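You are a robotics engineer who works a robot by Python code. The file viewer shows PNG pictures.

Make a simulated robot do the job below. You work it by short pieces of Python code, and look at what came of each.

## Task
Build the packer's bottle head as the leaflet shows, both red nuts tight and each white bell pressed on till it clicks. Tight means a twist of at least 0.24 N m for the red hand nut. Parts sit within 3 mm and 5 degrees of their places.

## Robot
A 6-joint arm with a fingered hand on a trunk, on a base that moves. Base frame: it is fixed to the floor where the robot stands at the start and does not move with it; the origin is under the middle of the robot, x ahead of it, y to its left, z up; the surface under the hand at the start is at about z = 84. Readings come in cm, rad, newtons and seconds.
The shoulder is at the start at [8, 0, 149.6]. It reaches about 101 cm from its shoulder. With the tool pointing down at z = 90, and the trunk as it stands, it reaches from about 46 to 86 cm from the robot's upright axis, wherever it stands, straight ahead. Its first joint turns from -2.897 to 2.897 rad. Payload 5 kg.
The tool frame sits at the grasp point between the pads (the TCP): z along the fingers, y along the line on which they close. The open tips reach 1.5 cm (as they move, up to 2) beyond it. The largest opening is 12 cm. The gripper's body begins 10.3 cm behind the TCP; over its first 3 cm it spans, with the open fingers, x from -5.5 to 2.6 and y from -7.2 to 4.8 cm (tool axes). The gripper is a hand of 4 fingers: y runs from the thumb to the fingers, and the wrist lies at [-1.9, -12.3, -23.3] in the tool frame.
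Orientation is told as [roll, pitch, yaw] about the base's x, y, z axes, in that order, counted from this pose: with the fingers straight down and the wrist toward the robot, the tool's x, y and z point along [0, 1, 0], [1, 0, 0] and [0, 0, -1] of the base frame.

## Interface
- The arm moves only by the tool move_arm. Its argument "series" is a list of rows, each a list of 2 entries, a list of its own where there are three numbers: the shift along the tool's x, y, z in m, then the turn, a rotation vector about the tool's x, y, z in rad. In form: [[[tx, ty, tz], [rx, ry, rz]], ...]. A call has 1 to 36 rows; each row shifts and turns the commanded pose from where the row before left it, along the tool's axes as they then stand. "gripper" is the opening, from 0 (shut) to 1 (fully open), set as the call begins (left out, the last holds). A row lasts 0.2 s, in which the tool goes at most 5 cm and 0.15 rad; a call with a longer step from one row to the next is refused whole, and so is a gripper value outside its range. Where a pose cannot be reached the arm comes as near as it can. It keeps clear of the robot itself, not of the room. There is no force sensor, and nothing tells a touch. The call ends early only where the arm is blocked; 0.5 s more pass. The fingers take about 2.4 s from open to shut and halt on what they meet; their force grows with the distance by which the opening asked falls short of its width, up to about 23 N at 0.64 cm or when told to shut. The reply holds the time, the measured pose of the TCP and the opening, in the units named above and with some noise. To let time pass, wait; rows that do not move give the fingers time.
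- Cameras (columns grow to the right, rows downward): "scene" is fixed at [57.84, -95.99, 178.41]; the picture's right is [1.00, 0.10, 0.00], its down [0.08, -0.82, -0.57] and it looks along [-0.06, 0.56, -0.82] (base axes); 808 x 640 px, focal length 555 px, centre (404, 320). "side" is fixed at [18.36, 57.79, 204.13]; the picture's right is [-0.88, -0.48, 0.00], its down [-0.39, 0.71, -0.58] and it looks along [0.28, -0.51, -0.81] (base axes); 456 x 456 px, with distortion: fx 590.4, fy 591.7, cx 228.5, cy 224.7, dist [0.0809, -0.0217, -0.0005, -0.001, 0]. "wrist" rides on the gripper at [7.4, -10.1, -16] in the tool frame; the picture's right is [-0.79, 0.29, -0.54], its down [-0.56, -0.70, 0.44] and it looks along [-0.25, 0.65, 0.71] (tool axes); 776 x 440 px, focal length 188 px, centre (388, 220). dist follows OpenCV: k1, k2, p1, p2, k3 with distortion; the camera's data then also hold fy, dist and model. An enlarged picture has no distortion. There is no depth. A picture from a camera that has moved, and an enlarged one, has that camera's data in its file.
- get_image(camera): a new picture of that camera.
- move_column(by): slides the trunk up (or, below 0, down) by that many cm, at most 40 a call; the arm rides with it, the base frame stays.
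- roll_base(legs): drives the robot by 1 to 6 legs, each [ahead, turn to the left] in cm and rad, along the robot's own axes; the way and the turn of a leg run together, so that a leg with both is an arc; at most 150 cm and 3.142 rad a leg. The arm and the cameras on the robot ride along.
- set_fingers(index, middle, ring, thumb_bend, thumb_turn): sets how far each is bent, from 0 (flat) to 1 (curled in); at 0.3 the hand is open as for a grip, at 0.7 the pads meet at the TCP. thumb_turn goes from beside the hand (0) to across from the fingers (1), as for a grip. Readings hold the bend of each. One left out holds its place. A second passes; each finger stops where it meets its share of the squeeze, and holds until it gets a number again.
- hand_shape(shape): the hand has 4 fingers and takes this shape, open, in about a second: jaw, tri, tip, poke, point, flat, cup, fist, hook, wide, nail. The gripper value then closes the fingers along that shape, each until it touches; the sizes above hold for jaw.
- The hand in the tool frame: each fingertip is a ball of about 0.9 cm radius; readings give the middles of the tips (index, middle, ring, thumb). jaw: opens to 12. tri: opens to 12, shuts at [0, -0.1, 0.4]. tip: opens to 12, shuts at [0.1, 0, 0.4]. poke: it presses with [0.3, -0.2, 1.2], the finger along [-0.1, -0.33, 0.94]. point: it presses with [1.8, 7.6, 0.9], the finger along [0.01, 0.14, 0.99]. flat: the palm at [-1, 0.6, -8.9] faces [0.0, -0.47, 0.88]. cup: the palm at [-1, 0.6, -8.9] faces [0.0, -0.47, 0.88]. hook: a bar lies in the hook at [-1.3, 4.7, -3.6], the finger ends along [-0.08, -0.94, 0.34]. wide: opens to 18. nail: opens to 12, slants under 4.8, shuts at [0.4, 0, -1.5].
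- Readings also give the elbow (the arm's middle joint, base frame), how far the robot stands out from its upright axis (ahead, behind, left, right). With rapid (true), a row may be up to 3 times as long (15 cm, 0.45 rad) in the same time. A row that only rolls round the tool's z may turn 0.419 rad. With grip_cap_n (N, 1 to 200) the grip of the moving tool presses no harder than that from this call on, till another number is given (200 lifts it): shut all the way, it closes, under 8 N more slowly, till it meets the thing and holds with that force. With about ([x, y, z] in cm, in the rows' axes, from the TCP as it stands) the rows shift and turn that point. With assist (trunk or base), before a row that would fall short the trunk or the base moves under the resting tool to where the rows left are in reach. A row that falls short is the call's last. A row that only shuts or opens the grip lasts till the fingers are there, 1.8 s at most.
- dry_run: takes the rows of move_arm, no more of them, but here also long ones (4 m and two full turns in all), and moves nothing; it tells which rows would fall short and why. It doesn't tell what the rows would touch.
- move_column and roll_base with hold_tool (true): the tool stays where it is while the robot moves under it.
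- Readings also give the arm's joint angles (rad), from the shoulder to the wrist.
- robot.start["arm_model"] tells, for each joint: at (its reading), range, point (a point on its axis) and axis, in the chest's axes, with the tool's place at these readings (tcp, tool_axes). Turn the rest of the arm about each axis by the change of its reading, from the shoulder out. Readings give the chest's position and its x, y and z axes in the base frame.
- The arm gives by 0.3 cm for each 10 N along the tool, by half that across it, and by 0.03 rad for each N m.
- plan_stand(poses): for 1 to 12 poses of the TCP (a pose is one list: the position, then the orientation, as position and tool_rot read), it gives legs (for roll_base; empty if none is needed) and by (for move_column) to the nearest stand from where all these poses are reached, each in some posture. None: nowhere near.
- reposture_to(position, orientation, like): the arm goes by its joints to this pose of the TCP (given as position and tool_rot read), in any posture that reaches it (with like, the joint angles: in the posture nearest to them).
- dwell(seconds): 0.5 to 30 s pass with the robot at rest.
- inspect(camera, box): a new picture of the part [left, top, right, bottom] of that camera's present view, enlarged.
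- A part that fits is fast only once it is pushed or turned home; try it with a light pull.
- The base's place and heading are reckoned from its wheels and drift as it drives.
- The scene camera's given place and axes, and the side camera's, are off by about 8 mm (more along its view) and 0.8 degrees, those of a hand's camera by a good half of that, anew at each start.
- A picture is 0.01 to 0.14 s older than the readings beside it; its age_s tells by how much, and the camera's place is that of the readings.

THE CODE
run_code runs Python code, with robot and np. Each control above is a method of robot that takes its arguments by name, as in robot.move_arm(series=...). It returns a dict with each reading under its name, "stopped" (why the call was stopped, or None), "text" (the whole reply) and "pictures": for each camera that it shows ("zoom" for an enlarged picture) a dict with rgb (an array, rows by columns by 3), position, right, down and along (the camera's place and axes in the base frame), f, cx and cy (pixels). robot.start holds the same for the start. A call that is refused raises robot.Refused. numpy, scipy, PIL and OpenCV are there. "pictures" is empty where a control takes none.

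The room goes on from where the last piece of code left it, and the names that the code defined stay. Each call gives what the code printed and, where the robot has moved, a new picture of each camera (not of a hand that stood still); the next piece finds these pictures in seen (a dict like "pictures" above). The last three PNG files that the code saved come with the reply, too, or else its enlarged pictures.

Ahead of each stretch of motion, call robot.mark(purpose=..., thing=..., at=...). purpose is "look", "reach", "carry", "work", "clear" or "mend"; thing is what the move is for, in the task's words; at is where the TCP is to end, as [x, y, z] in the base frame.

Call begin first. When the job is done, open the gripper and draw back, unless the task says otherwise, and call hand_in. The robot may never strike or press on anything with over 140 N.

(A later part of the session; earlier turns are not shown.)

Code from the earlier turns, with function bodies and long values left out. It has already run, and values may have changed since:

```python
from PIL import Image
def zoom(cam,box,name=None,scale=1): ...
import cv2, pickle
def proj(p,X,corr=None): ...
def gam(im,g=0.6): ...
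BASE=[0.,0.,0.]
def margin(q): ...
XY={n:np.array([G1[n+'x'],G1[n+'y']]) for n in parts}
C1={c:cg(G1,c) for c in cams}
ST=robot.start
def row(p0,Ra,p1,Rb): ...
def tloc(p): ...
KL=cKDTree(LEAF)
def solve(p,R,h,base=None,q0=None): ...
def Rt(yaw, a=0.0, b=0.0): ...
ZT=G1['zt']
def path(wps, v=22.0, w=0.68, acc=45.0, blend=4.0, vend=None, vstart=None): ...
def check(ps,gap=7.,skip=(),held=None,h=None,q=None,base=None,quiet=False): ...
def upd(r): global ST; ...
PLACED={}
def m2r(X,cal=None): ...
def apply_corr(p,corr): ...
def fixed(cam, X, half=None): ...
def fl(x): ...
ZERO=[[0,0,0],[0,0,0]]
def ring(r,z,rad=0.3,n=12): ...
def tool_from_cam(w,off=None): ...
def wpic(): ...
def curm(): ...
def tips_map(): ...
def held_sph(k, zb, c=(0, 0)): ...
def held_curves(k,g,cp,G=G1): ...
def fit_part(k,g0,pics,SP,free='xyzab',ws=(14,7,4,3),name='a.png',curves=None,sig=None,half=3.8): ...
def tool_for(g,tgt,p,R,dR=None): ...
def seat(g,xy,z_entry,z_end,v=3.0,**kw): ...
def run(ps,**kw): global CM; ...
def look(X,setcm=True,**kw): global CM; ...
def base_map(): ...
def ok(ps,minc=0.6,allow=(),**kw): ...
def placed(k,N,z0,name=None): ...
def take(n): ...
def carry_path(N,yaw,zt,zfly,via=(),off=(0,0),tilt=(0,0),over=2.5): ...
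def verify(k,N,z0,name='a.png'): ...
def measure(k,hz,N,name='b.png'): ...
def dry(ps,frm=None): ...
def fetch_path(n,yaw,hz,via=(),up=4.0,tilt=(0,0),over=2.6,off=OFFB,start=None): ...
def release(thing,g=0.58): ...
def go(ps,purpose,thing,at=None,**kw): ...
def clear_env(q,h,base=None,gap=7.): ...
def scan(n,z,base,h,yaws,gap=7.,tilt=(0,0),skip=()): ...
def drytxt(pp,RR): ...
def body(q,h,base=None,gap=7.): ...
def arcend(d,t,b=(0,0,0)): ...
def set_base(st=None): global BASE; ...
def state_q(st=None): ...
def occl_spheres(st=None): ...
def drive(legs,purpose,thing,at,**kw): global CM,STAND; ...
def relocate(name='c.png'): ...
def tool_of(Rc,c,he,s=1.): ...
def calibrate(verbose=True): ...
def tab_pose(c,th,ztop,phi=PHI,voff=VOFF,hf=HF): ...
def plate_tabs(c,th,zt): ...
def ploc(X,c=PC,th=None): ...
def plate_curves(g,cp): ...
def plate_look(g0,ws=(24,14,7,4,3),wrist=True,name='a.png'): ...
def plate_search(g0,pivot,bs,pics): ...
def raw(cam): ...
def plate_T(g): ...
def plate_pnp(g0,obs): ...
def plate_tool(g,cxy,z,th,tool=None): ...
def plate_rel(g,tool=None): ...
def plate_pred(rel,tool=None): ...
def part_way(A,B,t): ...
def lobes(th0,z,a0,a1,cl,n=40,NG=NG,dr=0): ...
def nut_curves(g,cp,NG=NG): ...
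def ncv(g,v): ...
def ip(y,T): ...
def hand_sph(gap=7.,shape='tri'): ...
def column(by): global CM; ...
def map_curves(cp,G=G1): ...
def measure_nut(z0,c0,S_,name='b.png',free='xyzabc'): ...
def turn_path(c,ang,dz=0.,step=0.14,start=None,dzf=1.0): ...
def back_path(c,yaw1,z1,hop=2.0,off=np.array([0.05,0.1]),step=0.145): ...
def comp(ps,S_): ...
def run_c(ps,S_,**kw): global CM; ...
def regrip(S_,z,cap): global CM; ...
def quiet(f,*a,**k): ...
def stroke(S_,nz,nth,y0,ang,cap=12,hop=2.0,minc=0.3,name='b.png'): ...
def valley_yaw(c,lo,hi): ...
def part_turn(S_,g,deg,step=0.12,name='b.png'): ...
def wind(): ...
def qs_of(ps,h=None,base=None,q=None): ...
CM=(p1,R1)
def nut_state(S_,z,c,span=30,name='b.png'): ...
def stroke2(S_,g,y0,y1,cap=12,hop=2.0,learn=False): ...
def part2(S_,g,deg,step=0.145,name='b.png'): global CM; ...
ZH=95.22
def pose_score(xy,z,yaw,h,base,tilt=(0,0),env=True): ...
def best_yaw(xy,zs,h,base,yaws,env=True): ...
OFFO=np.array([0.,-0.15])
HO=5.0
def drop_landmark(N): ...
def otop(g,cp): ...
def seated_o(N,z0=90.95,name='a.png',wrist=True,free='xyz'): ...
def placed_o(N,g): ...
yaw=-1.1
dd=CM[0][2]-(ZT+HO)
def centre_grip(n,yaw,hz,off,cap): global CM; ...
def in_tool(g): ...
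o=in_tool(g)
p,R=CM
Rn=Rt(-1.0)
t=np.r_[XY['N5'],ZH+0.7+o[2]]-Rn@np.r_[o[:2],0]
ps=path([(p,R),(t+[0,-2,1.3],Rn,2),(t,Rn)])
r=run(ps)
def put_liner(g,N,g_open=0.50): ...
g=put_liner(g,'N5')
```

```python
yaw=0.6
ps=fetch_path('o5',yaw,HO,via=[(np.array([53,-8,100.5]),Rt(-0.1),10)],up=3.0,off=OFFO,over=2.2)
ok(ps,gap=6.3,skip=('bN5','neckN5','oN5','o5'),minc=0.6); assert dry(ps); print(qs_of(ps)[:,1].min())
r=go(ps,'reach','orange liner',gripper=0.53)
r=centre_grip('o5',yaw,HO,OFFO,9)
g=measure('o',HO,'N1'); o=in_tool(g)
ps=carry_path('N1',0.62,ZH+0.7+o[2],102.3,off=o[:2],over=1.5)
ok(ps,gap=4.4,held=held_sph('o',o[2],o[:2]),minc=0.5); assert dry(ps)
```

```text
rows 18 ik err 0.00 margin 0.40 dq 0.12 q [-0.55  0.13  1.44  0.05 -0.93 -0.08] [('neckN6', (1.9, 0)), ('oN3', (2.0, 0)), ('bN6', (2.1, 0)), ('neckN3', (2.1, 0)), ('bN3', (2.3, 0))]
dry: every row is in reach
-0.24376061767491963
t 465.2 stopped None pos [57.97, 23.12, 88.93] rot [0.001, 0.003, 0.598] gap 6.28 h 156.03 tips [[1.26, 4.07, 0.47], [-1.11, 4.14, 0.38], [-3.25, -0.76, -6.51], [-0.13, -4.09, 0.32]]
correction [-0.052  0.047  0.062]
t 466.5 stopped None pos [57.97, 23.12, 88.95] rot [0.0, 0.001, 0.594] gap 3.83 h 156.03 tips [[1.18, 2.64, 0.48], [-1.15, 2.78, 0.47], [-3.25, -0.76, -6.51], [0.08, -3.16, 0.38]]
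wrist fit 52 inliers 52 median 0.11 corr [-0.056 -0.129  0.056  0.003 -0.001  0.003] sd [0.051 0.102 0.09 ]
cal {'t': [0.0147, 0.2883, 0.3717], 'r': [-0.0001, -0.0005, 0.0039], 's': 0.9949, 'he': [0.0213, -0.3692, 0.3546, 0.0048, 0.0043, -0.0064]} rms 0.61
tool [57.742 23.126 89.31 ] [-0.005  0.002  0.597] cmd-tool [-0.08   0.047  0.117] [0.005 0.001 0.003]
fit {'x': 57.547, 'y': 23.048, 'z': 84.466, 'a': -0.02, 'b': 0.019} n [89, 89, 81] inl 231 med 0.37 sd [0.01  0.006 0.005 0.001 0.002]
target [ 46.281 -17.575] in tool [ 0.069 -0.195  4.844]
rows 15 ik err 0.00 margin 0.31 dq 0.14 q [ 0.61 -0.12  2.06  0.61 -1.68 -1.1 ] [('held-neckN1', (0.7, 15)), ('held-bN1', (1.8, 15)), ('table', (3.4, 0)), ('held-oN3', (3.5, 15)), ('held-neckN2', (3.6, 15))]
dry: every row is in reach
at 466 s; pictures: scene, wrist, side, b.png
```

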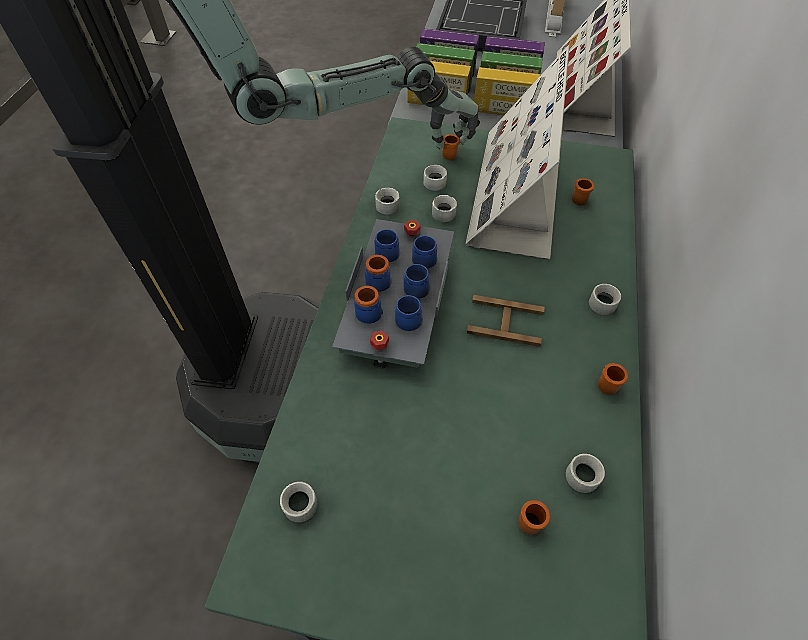

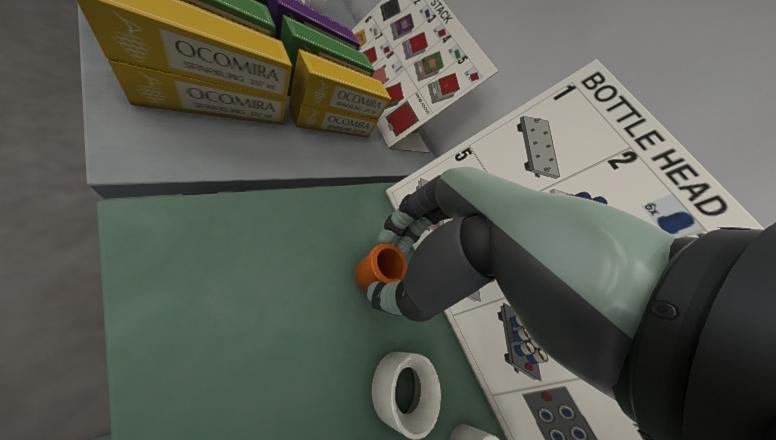

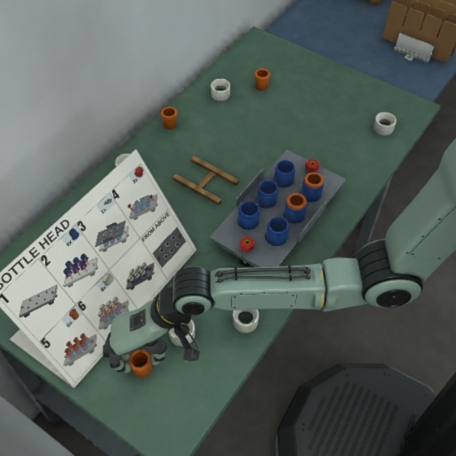

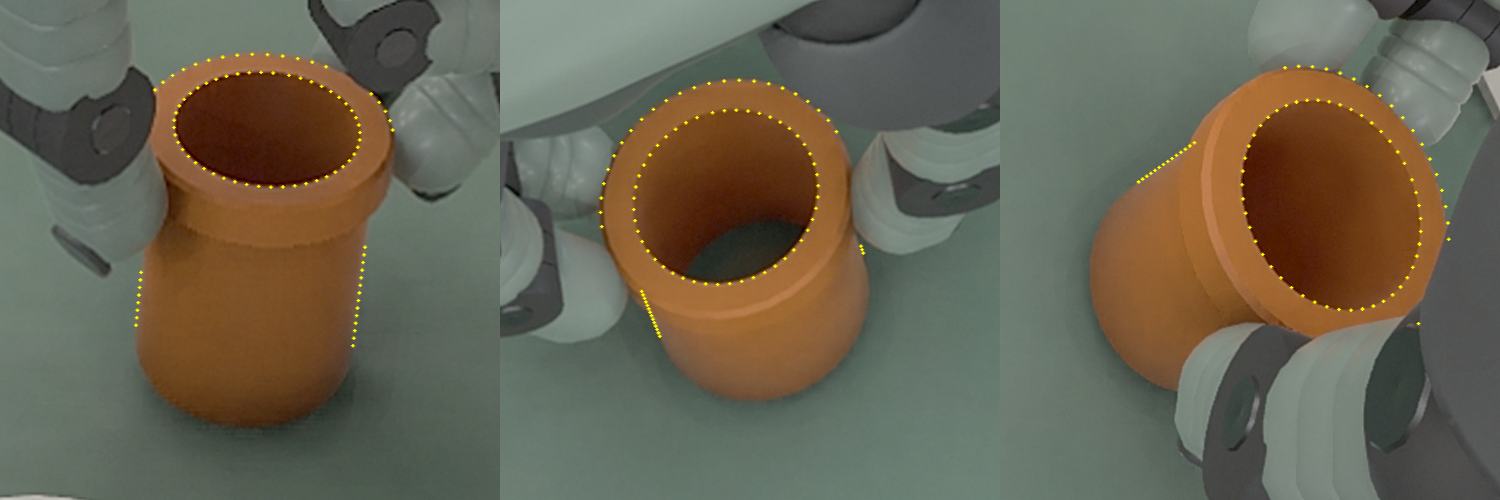

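```python
ps=carry_path('N1',0.62,ZH+0.7+5.0,102.3,off=(0,-0.2),over=1.5)
ok(ps,gap=4.4,held=held_sph('o',5.0,(0,-0.2)),minc=0.5); assert dry(ps)
r=go(ps,'carry','orange liner',at=np.r_[XY['N1'],96.0])
g=measure('o',5.0,'N1')
```

```text
rows 15 ik err 0.00 margin 0.30 dq 0.14 q [ 0.61 -0.12  2.06  0.61 -1.68 -1.09] [('held-neckN1', (0.7, 15)), ('held-bN1', (1.8, 15)), ('table', (3.4, 0)), ('held-oN3', (3.5, 15)), ('held-neckN2', (3.6, 15))]
dry: every row is in reach
t 470.0 stopped None pos [46.73, -17.68, 100.31] rot [0.014, 0.001, 0.623] gap 3.63 h 156.0 tips [[1.03, 2.56, 0.51], [-1.12, 2.7, 0.4], [-3.35, -0.46, -7.84], [0.0, -3.06, 0.34]]
wrist fit 385 inliers 336 median 0.15 corr [-0.014  0.006  0.058 -0.001 -0.001 -0.002] sd [0.01  0.01  0.004]
cal {'t': [0.0152, 0.2892, 0.3714], 'r': [-0.0001, -0.0006, 0.0039], 's': 0.9948, 'he': [0.0215, -0.3693, 0.3551, 0.0048, 0.0042, -0.0064]} rms 0.61
tool [ 46.792 -17.539 100.69 ] [0.01  0.    0.623] cmd-tool [-0.348  0.08   0.23 ] [-0.008 -0.006 -0.003]
fit {'x': 46.714, 'y': -17.729, 'z': 95.795, 'a': -0.0, 'b': 0.032} n [76, 83, 78] inl 228 med 0.21 sd [0.008 0.006 0.003 0.001 0.002]
target [ 46.281 -17.575] in tool [-0.158 -0.174  4.893]
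at 470 s; pictures: scene, wrist, side, b.png
```

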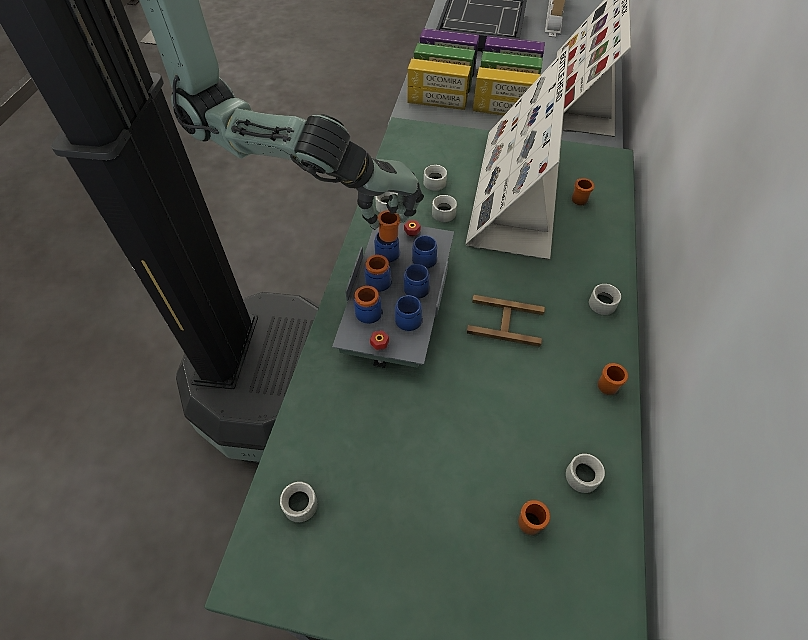

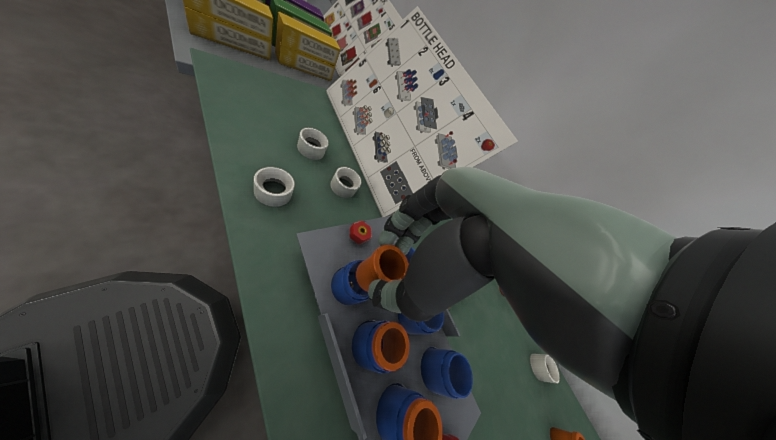

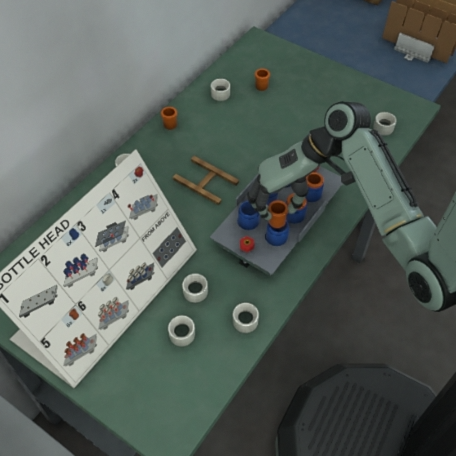

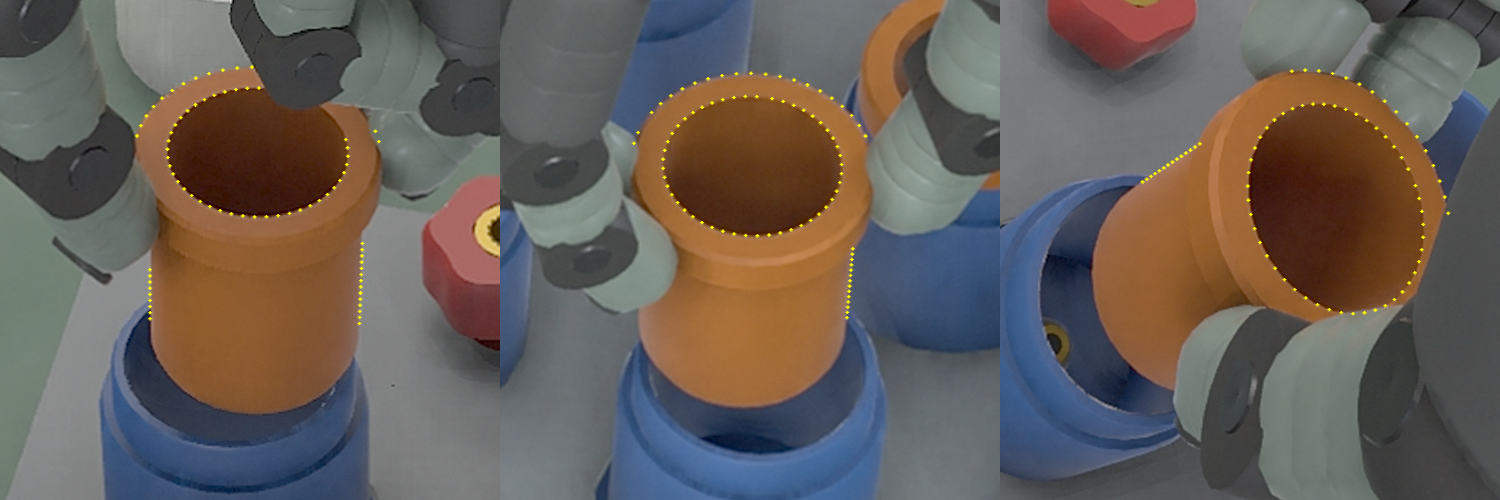

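```python
def put_liner(g,N,g_open=0.50):
    ze=min(g['z'],95.5+0.4*np.hypot(g['x']-XY[N][0],g['y']-XY[N][1]))
    r=seat(g,XY[N],ze,91.05,v=4.5); cm=CM
    PLACED.pop('b'+N,None)
    g1=seated_o(N,91.08,name='b.png'); print('cmd-tool',cm[0]-CM[0])
    assert g1['z']<91.35 and np.hypot(g1['x']-XY[N][0],g1['y']-XY[N][1])<0.2
    release('orange liner',g_open)
    g2=seated_o(N); placed_o(N,g2); return g2
g=put_liner(g,'N1')
```

```text
t 471.9 stopped None pos [46.12, -17.48, 95.63] rot [-0.01, -0.024, 0.625] gap 3.58 h 156.07 tips [[1.03, 2.56, 0.51], [-1.12, 2.7, 0.4], [-3.35, -0.46, -7.84], [-0.12, -2.92, 0.29]]
liner N1 off [0.018 0.009] bottom 91.098 top 96.108
cmd-tool [-0.015 -0.039 -0.046]
t 473.4 stopped None pos [46.13, -17.49, 95.62] rot [-0.011, -0.028, 0.625] gap 5.9 h 156.06 tips [[1.07, 3.85, 0.48], [-1.12, 3.89, 0.51], [-3.32, -0.93, -6.67], [0.06, -4.02, 0.4]]
liner N1 off [0.018 0.015] bottom 90.982 top 95.992
at 473 s; pictures: scene, wrist, side, b.png, a.png
```

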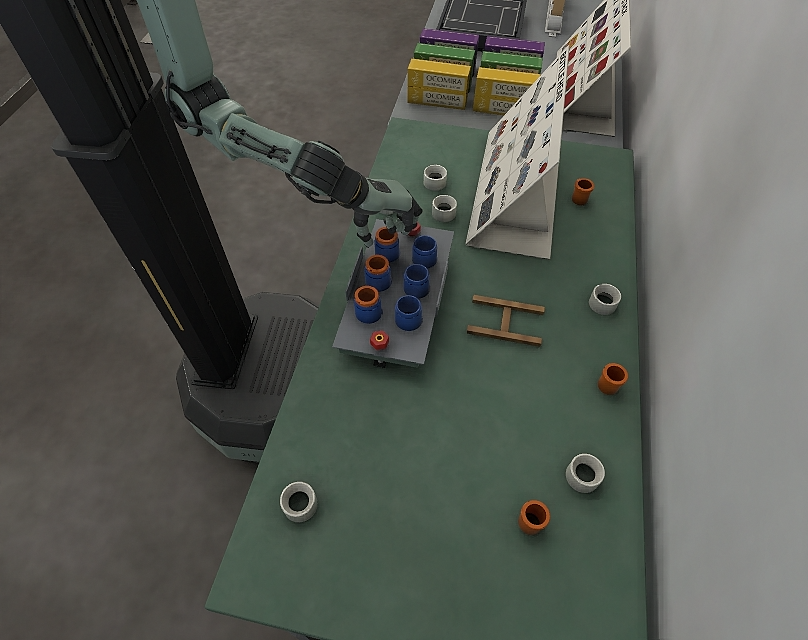

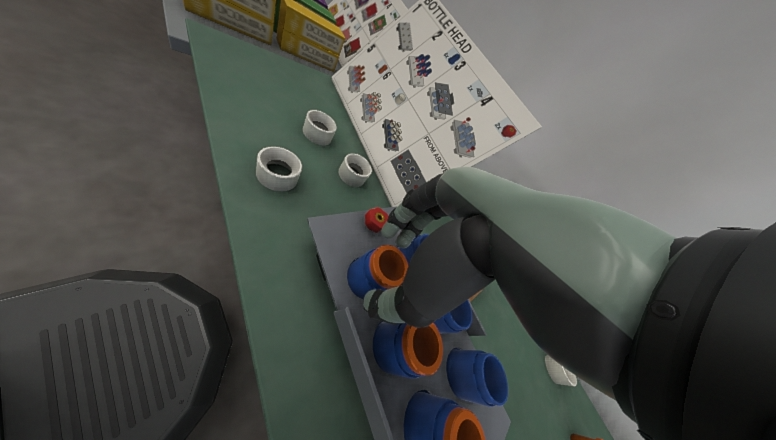

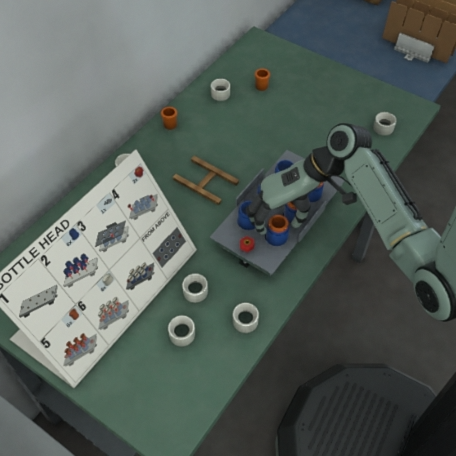

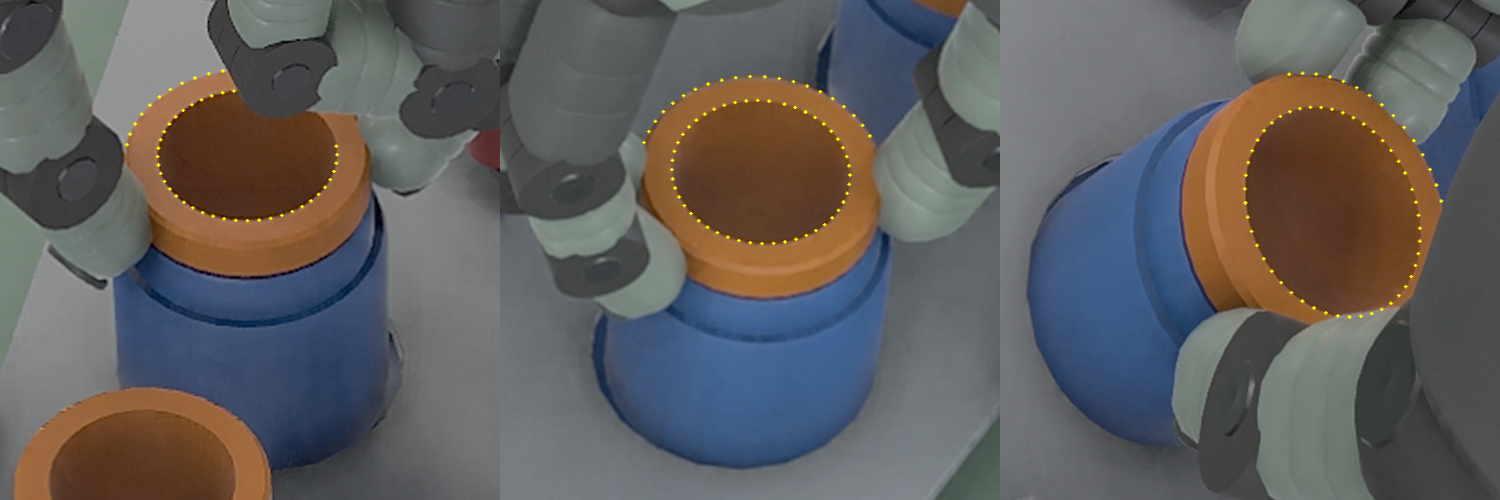

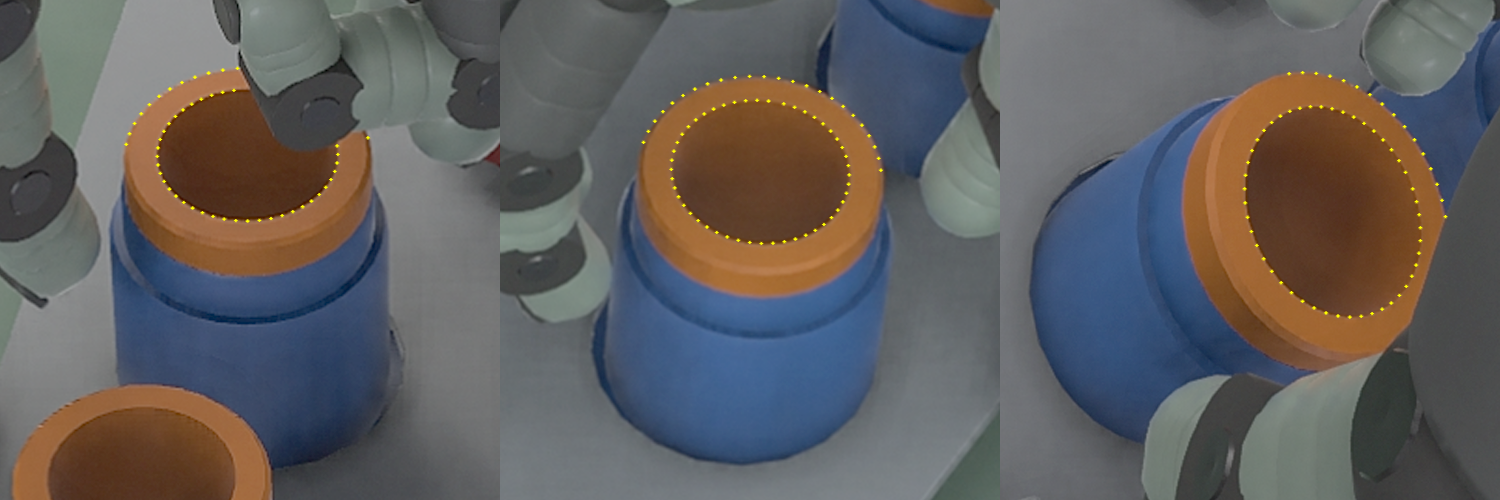

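```python
K=KL.data; print(K.min(0),K.max(0),len(K))
def detail(p,R,h,base,gap=6.3):
    q,e=solve(p,R,h,base)
    if e>0.02: return None
    arm,hand=body(q,h,base,gap); out=[]
    for A in (arm,hand):
        d,i=KL.query(A[:,:3]); j=np.argmin(d-A[:,3]); out.append((round((d-A[:,3])[j],1),np.round(A[j],1),np.round(K[i[j]],1)))
    return q,out,clear_env(q,h,base,gap)
res=[]
for bx in (21,22,23):
  for by,bh in ((-7.5,-0.01),(-4.2,0.3),(-2.5,0.5)):
    for yaw in np.arange(1.3,2.01,0.05):
      for a in (0,0.04,0.08):
        for b in (-0.1,-0.05,0,0.05,0.1):
            q,e=solve(np.r_[XY['o6'],ZT+HO],Rt(yaw,a,b),156.0,[bx,by,bh])
            if e>0.02 or margin(q)<0.3: continue
            c=clear_env(q,156.0,[bx,by,bh],6.3); res.append((round(c[0],2),round(c[1],1),round(margin(q),2),bx,by,round(yaw,2),a,b))
res.sort(reverse=True)
for aa in (0,0.04,0.08):
    print([tuple(map(float,r_)) for r_ in res if r_[6]==aa][:5])
print([tuple(map(float,r_)) for r_ in res if r_[6]==0 and r_[7]==0][:5])
ims=[fixed('scene',np.array([84,2,95.]),half=24) if False else None]
z1=robot.inspect(camera='scene',box=[450,120,650,280]); z2=robot.inspect(camera='side',box=[40,120,240,320])
```

```text
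[ 63.088 -10.393  84.7  ] [ 86.546  33.15  110.719] 3800
[(3.04, 7.1, 0.31, 23.0, -4.2, 1.75, 0.0, -0.1), (2.92, 7.2, 0.33, 23.0, -4.2, 1.65, 0.0, -0.05), (2.82, 7.1, 0.35, 23.0, -7.5, 1.75, 0.0, -0.1), (2.72, 7.2, 0.37, 23.0, -7.5, 1.65, 0.0, -0.05), (2.71, 7.2, 0.33, 23.0, -4.2, 1.55, 0.0, 0.0)]
[(3.56, 6.9, 0.3, 23.0, -4.2, 1.8, 0.04, -0.1), (3.48, 6.9, 0.32, 23.0, -7.5, 1.8, 0.04, -0.1), (3.43, 6.8, 0.3, 23.0, -7.5, 1.7, 0.04, -0.05), (2.89, 8.0, 0.34, 22.0, -4.2, 1.7, 0.04, -0.1), (2.88, 8.0, 0.36, 22.0, -7.5, 1.7, 0.04, -0.1)]
[(3.79, 6.7, 0.31, 23.0, -4.2, 1.85, 0.08, -0.1), (3.12, 7.2, 0.42, 23.0, -7.5, 1.8, 0.08, -0.1), (3.09, 7.7, 0.31, 22.0, -4.2, 1.75, 0.08, -0.1), (3.09, 7.7, 0.31, 22.0, -7.5, 1.75, 0.08, -0.1), (3.06, 7.1, 0.39, 23.0, -4.2, 1.7, 0.08, -0.05)]
[(2.71, 7.2, 0.33, 23.0, -4.2, 1.55, 0.0, 0.0), (2.63, 7.2, 0.37, 23.0, -7.5, 1.55, 0.0, 0.0), (1.98, 7.8, 0.45, 23.0, -4.2, 1.5, 0.0, 0.0), (1.86, 7.8, 0.48, 23.0, -7.5, 1.5, 0.0, 0.0), (1.7, 8.4, 0.43, 23.0, -2.5, 1.45, 0.0, 0.0)]
at 473 s; pictures: 1785_zoom.png, 1786_zoom.png
```

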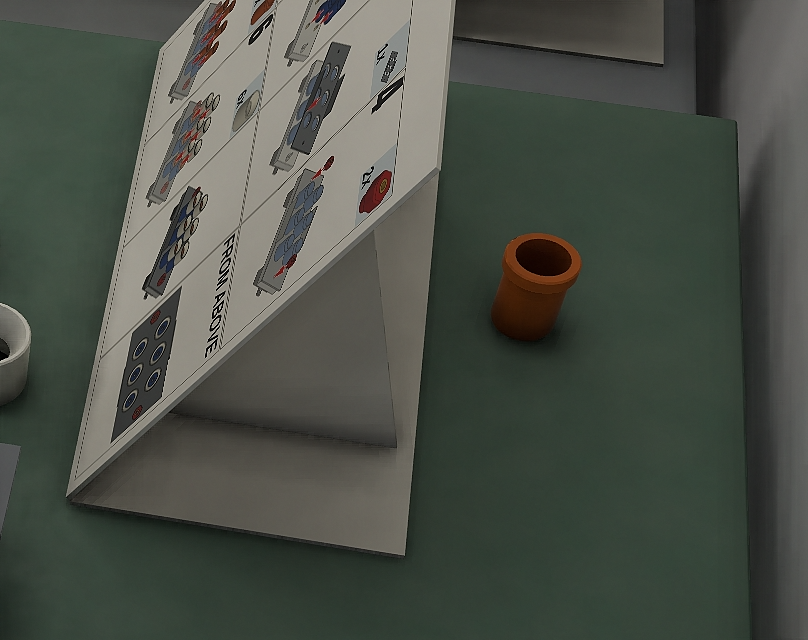

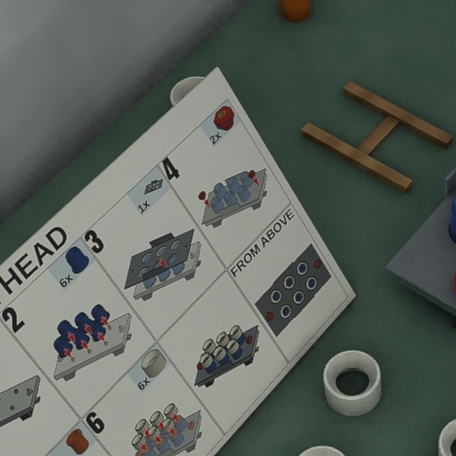

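```python
F=[23,-7.5,-0.01]
for yaw,a,b in ((1.55,0,0),(1.65,0,-0.05),(1.7,0.04,-0.05),(1.75,0,-0.1)):
    d=detail(np.r_[XY['o6'],ZT+HO],Rt(yaw,a,b),156.0,F); print(yaw,a,b,np.round(d[0],2),d[1],np.round(d[2],1))
ims=[]
for c in ('scene','side'):
    P=fixed(c,np.array([79,0,100.]),half=26); im=gam(P['rgb']).copy()
    for uv in proj(P,K[::3]): cv2.circle(im,(int(uv[0]),int(uv[1])),1,(255,0,0),-1)
    q,h=state_q(); ims.append(cv2.resize(im,(int(im.shape[1]*700/im.shape[0]),700)))
Image.fromarray(np.hstack(ims)).save('a.png')
```

```text
1.55 0 0 [-0.09  0.77  0.41  0.7  -1.2  -1.74] [(np.float64(2.6), array([ 80.3,  -3.5, 117.5,   4.4]), array([ 78.7,  -3. , 110.7])), (np.float64(2.7), array([ 82.2,  -1.5, 107. ,   2. ]), array([ 78.2,  -0.8, 109.4]))] [ 2.6  7.2 23.3]
1.65 0 -0.05 [-0.09  0.77  0.4   0.7  -1.21 -1.85] [(np.float64(2.7), array([ 80.4,  -3.3, 117.6,   4.4]), array([ 78.7,  -3. , 110.7])), (np.float64(3.3), array([ 82.5,  -2.3, 106.6,   2. ]), array([ 78. ,  -2.2, 109.4]))] [ 2.7  7.2 23.4]
1.7 0.04 -0.05 [-0.11  0.81  0.34  0.66 -1.2  -1.88] [(np.float64(3.6), array([ 81. ,  -2.5, 118.3,   4.4]), array([ 78.8,  -2.2, 110.7])), (np.float64(3.4), array([ 83. ,  -2. , 107.1,   2. ]), array([ 78.5,  -1.5, 110. ]))] [ 3.4  6.8 23.9]
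1.75 0 -0.1 [-0.1   0.78  0.39  0.7  -1.23 -1.96] [(np.float64(2.8), array([ 80.5,  -3.3, 117.7,   4.4]), array([ 78.7,  -3. , 110.7])), (np.float64(3.9), array([ 82.9,  -3.2, 106.2,   2. ]), array([ 77.9,  -2.9, 109.4]))] [ 2.8  7.1 23.4]
at 473 s; pictures: a.png
```

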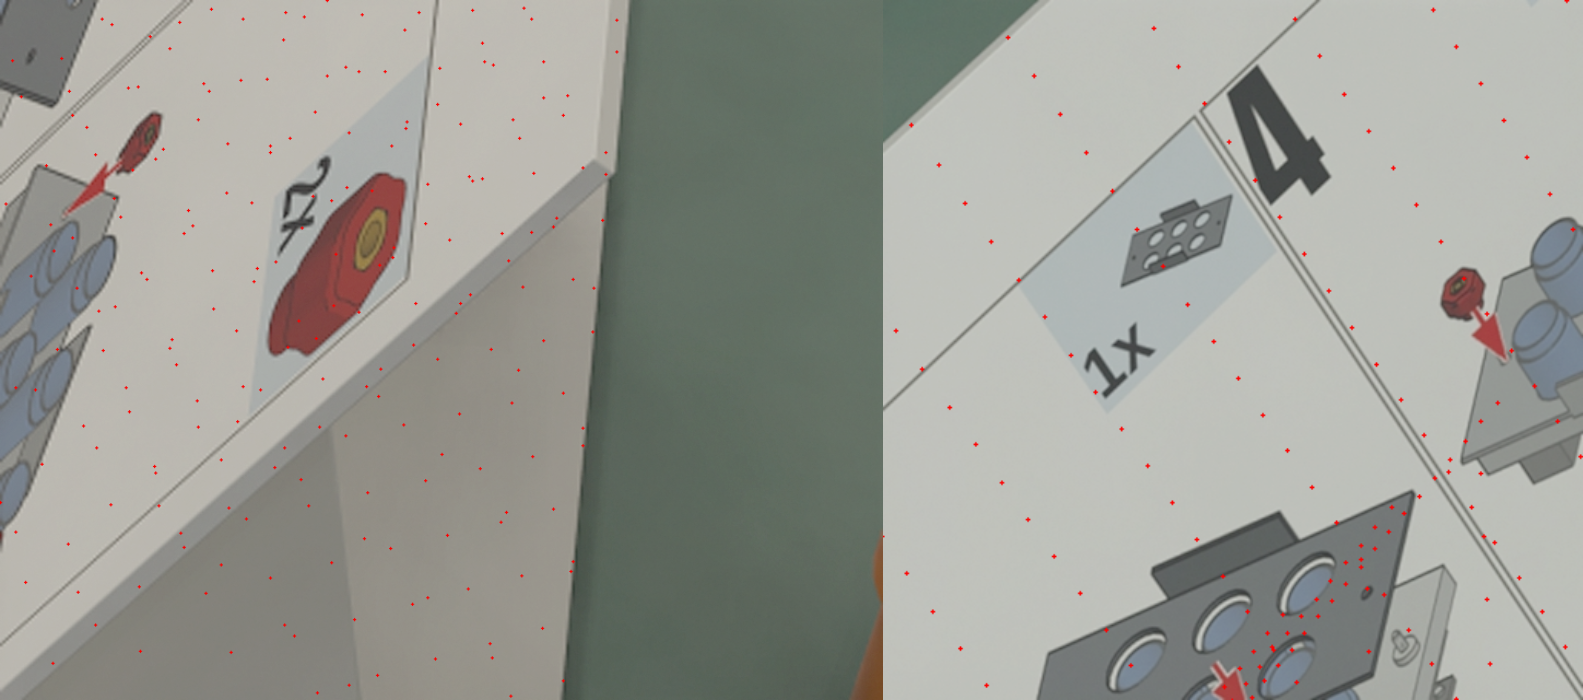

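```python
def o6_wps(start,R6,tgt,v1,v2,hz=7.0):
    return [start,(np.array(v1[:3]),Rt(v1[3]),8),(np.array(v2[:3]),Rt(v2[3],0,-0.05),6),(tgt+[0,0,hz],R6,2.5),(tgt,R6)]
R6=Rt(1.65,0,-0.05); T6=np.r_[XY['o6'],ZT+HO-0.45]-R6@np.r_[OFFO,0.45]
st=(np.array([66.,-21,102.]),Rt(0.85))
q0,e=solve(*st,156.0,F); print(q0,e)
for v1,v2 in (((84,-19,103,1.1),(90,-4,101,1.55)),((85,-18,105,1.15),(90.5,-3,102,1.6)),((86,-20,105,1.05),(91,-5,103,1.55)),((86,-16,106,1.2),(90.5,0,101,1.62))):
    ps=path(o6_wps(st,R6,T6,v1,v2))
    check(ps,gap=6.3,skip=('o6',),q=q0,h=156.0,base=F,held=held_sph('o',5.0))
    Q=qs_of(ps,156.0,F,q0); print('   q4',np.round(Q[:,2],2)); print('   L',[round(float(clear_env(q_[:6],156.0,F,6.3)[0]),1) for q_ in Q])
```

```text
[ 0.692  0.013  1.966  0.684 -1.882 -1.302] 2.156103470908477e-06
rows 15 ik err 0.00 margin 0.12 dq 0.19 q [-0.1   0.77  0.41  0.7  -1.21 -1.84] [('leaf', (1.7, 13)), ('table', (3.5, 15)), ('held-leaf', (3.8, 15)), ('held-tab1', (6.2, 0)), ('wall', (7.0, 10))]
   q4 [1.97 1.94 1.87 1.76 1.63 1.5  1.38 1.29 1.2  1.12 1.05 1.   0.92 0.74 0.54 0.41]
   L [6.9, 6.3, 5.3, 4.3, 4.5, 5.0, 6.1, 6.8, 7.5, 5.4, 4.1, 3.2, 2.3, 1.7, 2.6, 2.7]
rows 15 ik err 0.00 margin 0.12 dq 0.20 q [-0.1   0.77  0.41  0.7  -1.21 -1.84] [('leaf', (1.6, 13)), ('table', (3.5, 15)), ('held-leaf', (3.8, 15)), ('held-tab1', (6.2, 0)), ('wall', (6.4, 10))]
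   q4 [1.97 1.94 1.88 1.78 1.66 1.53 1.4  1.29 1.2  1.11 1.04 0.99 0.92 0.74 0.55 0.41]
   L [6.9, 6.3, 5.1, 3.9, 3.7, 4.8, 6.5, 7.6, 8.0, 6.6, 5.2, 3.8, 2.5, 1.6, 2.6, 2.7]
rows 15 ik err 0.00 margin 0.12 dq 0.21 q [-0.1   0.77  0.41  0.7  -1.21 -1.84] [('leaf', (1.7, 13)), ('table', (3.5, 15)), ('held-leaf', (3.8, 15)), ('held-tab1', (6.2, 0)), ('wall', (6.3, 10))]
   q4 [1.97 1.94 1.87 1.77 1.64 1.5  1.37 1.27 1.18 1.11 1.05 1.   0.93 0.76 0.55 0.41]
   L [6.9, 6.4, 5.5, 4.8, 5.4, 6.9, 8.3, 8.9, 9.2, 7.5, 5.6, 4.1, 2.7, 1.7, 2.6, 2.7]
rows 15 ik err 0.00 margin 0.12 dq 0.19 q [-0.1   0.77  0.41  0.7  -1.21 -1.84] [('leaf', (1.7, 13)), ('table', (3.5, 15)), ('held-leaf', (3.8, 15)), ('held-tab1', (6.2, 0)), ('wall', (6.5, 10))]
   q4 [1.97 1.95 1.89 1.8  1.69 1.56 1.44 1.33 1.24 1.14 1.05 0.98 0.91 0.74 0.54 0.41]
   L [6.9, 6.2, 4.7, 3.2, 2.6, 4.0, 6.3, 7.6, 7.8, 6.4, 5.2, 3.9, 2.5, 1.7, 2.6, 2.7]
at 473 s; pictures: none, as the robot has not moved
```

```python
def o6_tail(R6,tgt):
    return [(np.array([86.,-19,105]),Rt(1.1),8),(np.array([91.5,-3,102.5]),Rt(1.65,0,-0.05),6),(tgt+[1.0,0,8],Rt(1.8,0,-0.05),2.5),(tgt+[0.6,0,3.2],Rt(1.74,0,-0.05),1.5),(tgt,R6)]
ps=path([st]+o6_tail(R6,T6),vend=(8,3))
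check(ps,gap=6.3,skip=('o6',),q=q0,h=156.0,base=F,held=held_sph('o',5.0))
Q=qs_of(ps,156.0,F,q0); print('   q4',np.round(Q[:,2],2)); print('   L',[round(float(clear_env(q_[:6],156.0,F,6.3)[0]),1) for q_ in Q]); print('   W',[round(float(clear_env(q_[:6],156.0,F,6.3)[1]),1) for q_ in Q])
# lift before the drive, and the sweep during the drive
set_base(); print(BASE,ST['stands out'],ST['robot x, y, heading'])
DF=23-BASE[0]
p,R=CM; psL=path([(p,R),(p+[0,0,4.5],R,2.5),(np.array([66-DF,-21,102.]),Rt(0.8))])
q=ok(psL,gap=6,skip=('bN1','neckN1','oN1')); dry(psL)
for d in np.linspace(0,DF,6): print(np.round(clear_env(q,156.0,arcend(d,0,BASE),6.3),1),end=' ')
print(tloc(np.array([[23,-7.5,0],[23+33,-7.5,0]])))
```

```text
rows 16 ik err 0.00 margin 0.12 dq 0.16 q [-0.1   0.77  0.41  0.7  -1.21 -1.84] [('leaf', (2.7, 16)), ('table', (3.5, 16)), ('held-leaf', (3.8, 16)), ('wall', (4.4, 11)), ('held-tab1', (6.2, 0))]
   q4 [1.97 1.94 1.87 1.77 1.64 1.5  1.36 1.25 1.15 1.04 0.95 0.86 0.75 0.59 0.49 0.44 0.41]
   L [6.9, 6.3, 5.3, 4.3, 4.7, 6.2, 7.8, 8.7, 9.0, 8.1, 7.0, 6.1, 5.2, 4.0, 3.3, 3.2, 2.7]
   W [29.1, 27.9, 24.9, 20.7, 16.5, 12.6, 9.8, 8.6, 7.1, 5.3, 4.5, 4.4, 4.5, 5.2, 5.9, 6.6, 7.2]
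[np.float64(3.4711417687283204), np.float64(-7.400595686713568), np.float64(-0.010445349135942673)] [50.6, 29.6, 33.8, 33.8] [3.27, -7.2, -0.015]
rows 5 ik err 0.00 margin 0.16 dq 0.12 q [ 0.7  -0.    1.97  0.67 -1.85 -1.27] [('neckN2', (1.5, 0)), ('bN2', (1.8, 0)), ('tab-1', (1.8, 0)), ('nS1', (2.5, 0)), ('oN3', (2.8, 0))]
dry: every row is in reach
[20.2 48.5 31.3] [17.1 44.6 28.8] [14.2 40.7 27.6] [11.6 36.9 25.1] [ 9.1 33.  22.6] [ 7.2 29.1 22.6] [[-12.65   77.925]
 [ 20.144  81.614]]
at 473 s; pictures: scene, wrist, side
```

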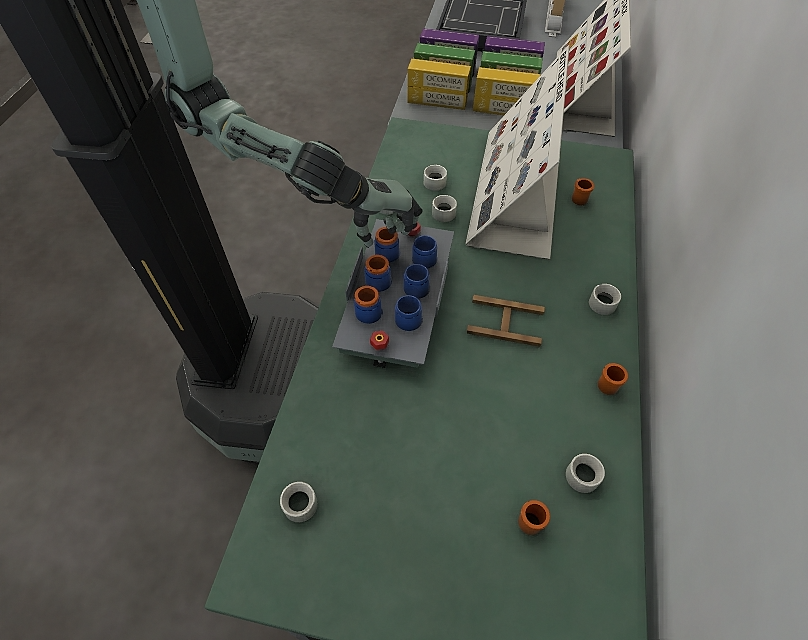

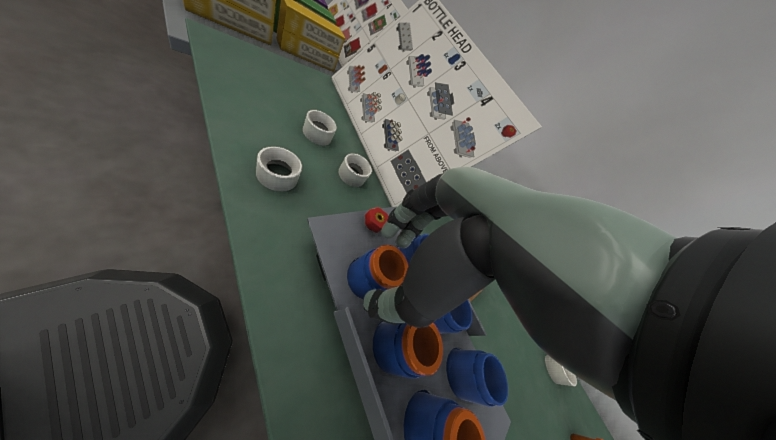

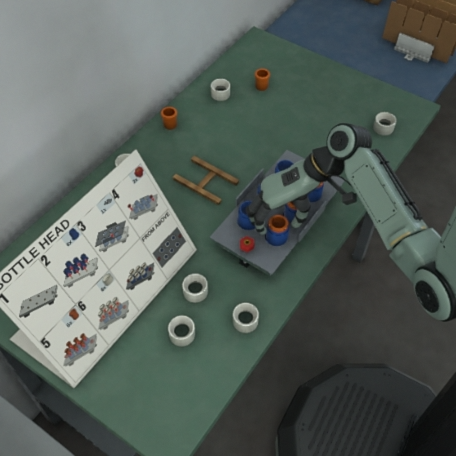

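```python
P=apply_corr(zoom('scene',[0,0,808,640]),C1['scene']); im=gam(P['rgb']).copy()
for dx,col in ((0,(255,255,0)),(10,(255,0,0))):
    for dy in (-9,9):
        X=np.array([[BASE[0]+dx,BASE[1]+dy,z] for z in np.linspace(25,90,30)])
        for uv in proj(P,X): cv2.circle(im,(int(uv[0]),int(uv[1])),1,col,-1)
for z,col in ((10,(0,255,0)),(25,(0,255,255))):
    X=np.array([[BASE[0]+33*np.cos(t),BASE[1]+33*np.sin(t),z] for t in np.linspace(0,6.28,80)])
    for uv in proj(P,X): cv2.circle(im,(int(uv[0]),int(uv[1])),1,col,-1)
Image.fromarray(im[100:520,60:480]).resize((1050,1050),Image.LANCZOS).save('a.png')
```

```text
at 473 s; pictures: a.png
```

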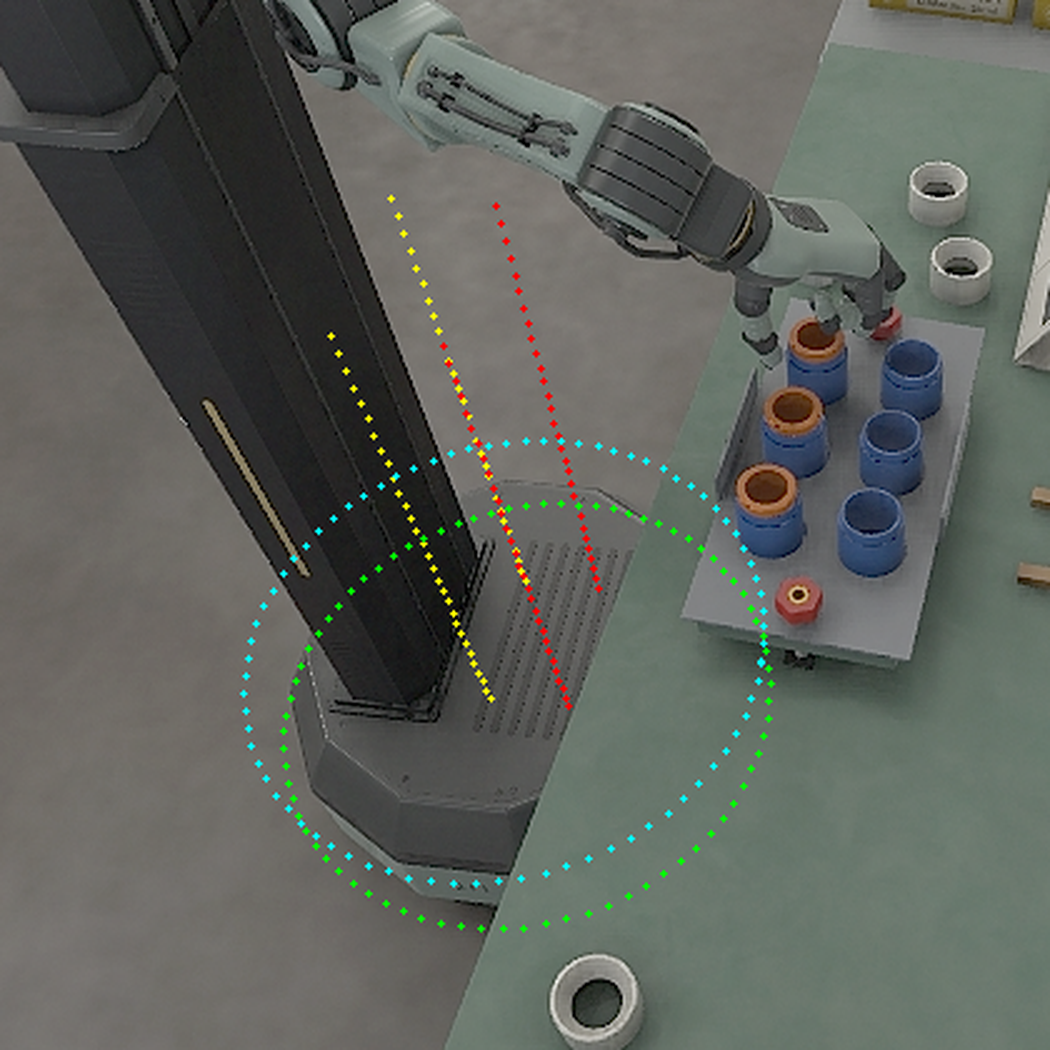

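```python
r=go(psL,'clear','orange liner',gripper=0.53)
r=drive([[float(DF),0.0]],'reach','orange liner',T6)
print(r['stopped'],r['t'])
relocate()
```

```text
t 474.8 stopped None pos [46.59, -21.2, 101.57] rot [-0.001, -0.002, 0.795] gap 6.28 h 156.06 tips [[1.08, 3.94, 0.45], [-1.27, 4.09, 0.49], [-3.32, -0.93, -6.67], [0.07, -4.22, 0.36]]
t 476.8 stopped None pos [66.45, -21.51, 101.51] rot [0.003, -0.001, 0.794] gap 6.28 h 156.12 tips [[1.08, 3.94, 0.45], [-1.27, 4.09, 0.49], [-3.32, -0.93, -6.67], [0.07, -4.22, 0.36]]
[22.76, -7.91, -0.01] [23.37, -7.73, 156.12] [0.9999, -0.0147, -0.0015]
None 476.8
wrist fit 414 inliers 377 median 0.20 corr [-0.116  0.126 -0.056  0.001  0.    -0.002] sd [0.006 0.005 0.003]
cal {'t': [-0.1287, 0.2152, 0.3613], 'r': [0.0, -0.0002, 0.0025], 's': 0.9948, 'he': [0.021, -0.3722, 0.3558, 0.0048, 0.0043, -0.0065]} rms 0.60
tool [ 66.192 -21.329 101.908] [-0.    -0.003  0.795] cmd-tool [0.085 0.088 0.171] [-0.    -0.001  0.001]
BASE [23.32  -7.678 -0.012]
at 477 s; pictures: scene, wrist, side, c.png
```

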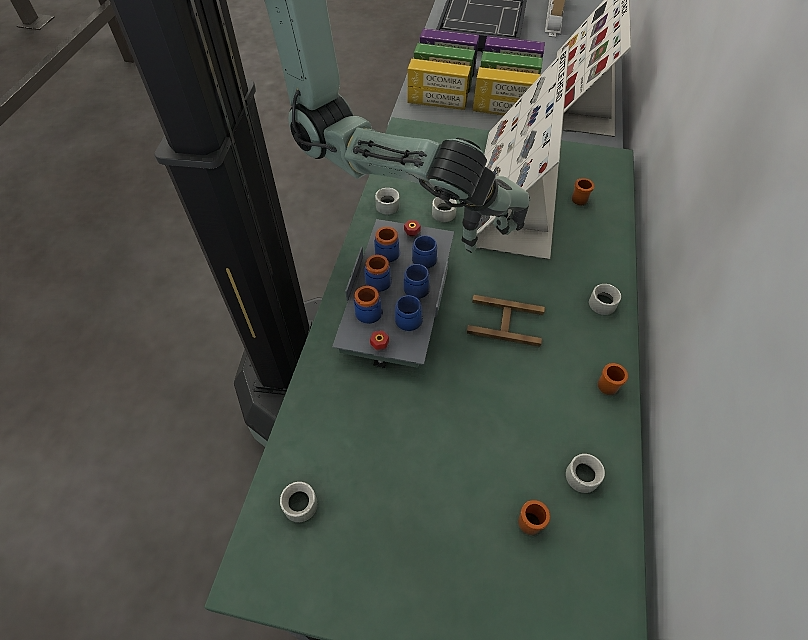

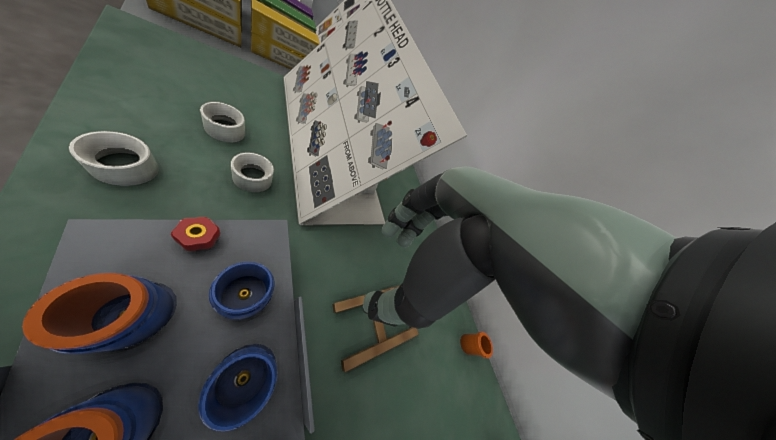

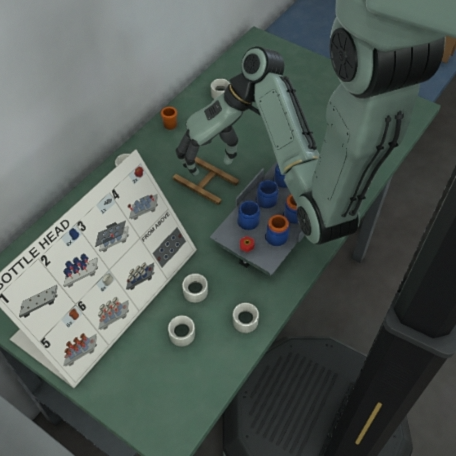

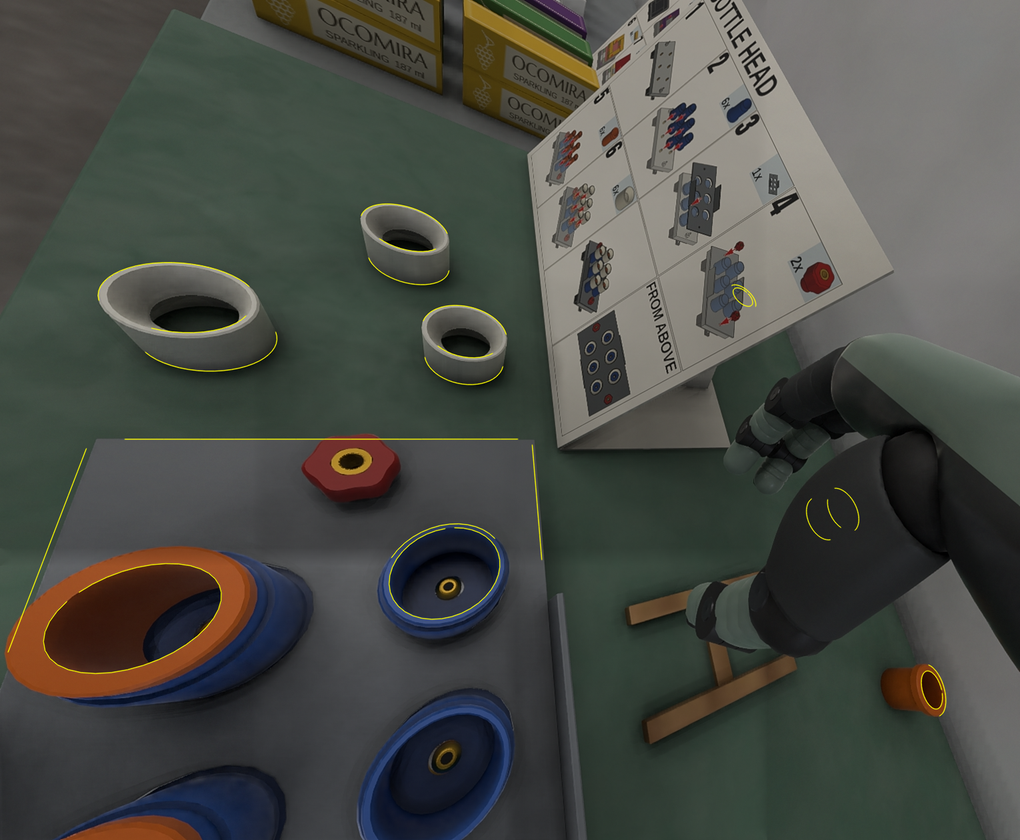

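```python
for yaw in (1.65,1.68,1.7):
    d=detail(np.r_[XY['o6'],ZT+HO],Rt(yaw,0,-0.05),156.1,BASE); print(yaw,d and (np.round(d[0],2),np.round(d[2],1)))
```

```text
1.65 (array([-0.1 ,  0.75,  0.45,  0.69, -1.23, -1.83]), array([ 2.5,  7.2, 23.4]))
1.68 (array([-0.1 ,  0.79,  0.37,  0.7 , -1.21, -1.88]), array([ 3.1,  6.8, 23.4]))
1.7 (array([-0.1 ,  0.83,  0.27,  0.71, -1.19, -1.93]), array([ 3.8,  6.6, 23.4]))
at 477 s; pictures: none, as the robot has not moved
```

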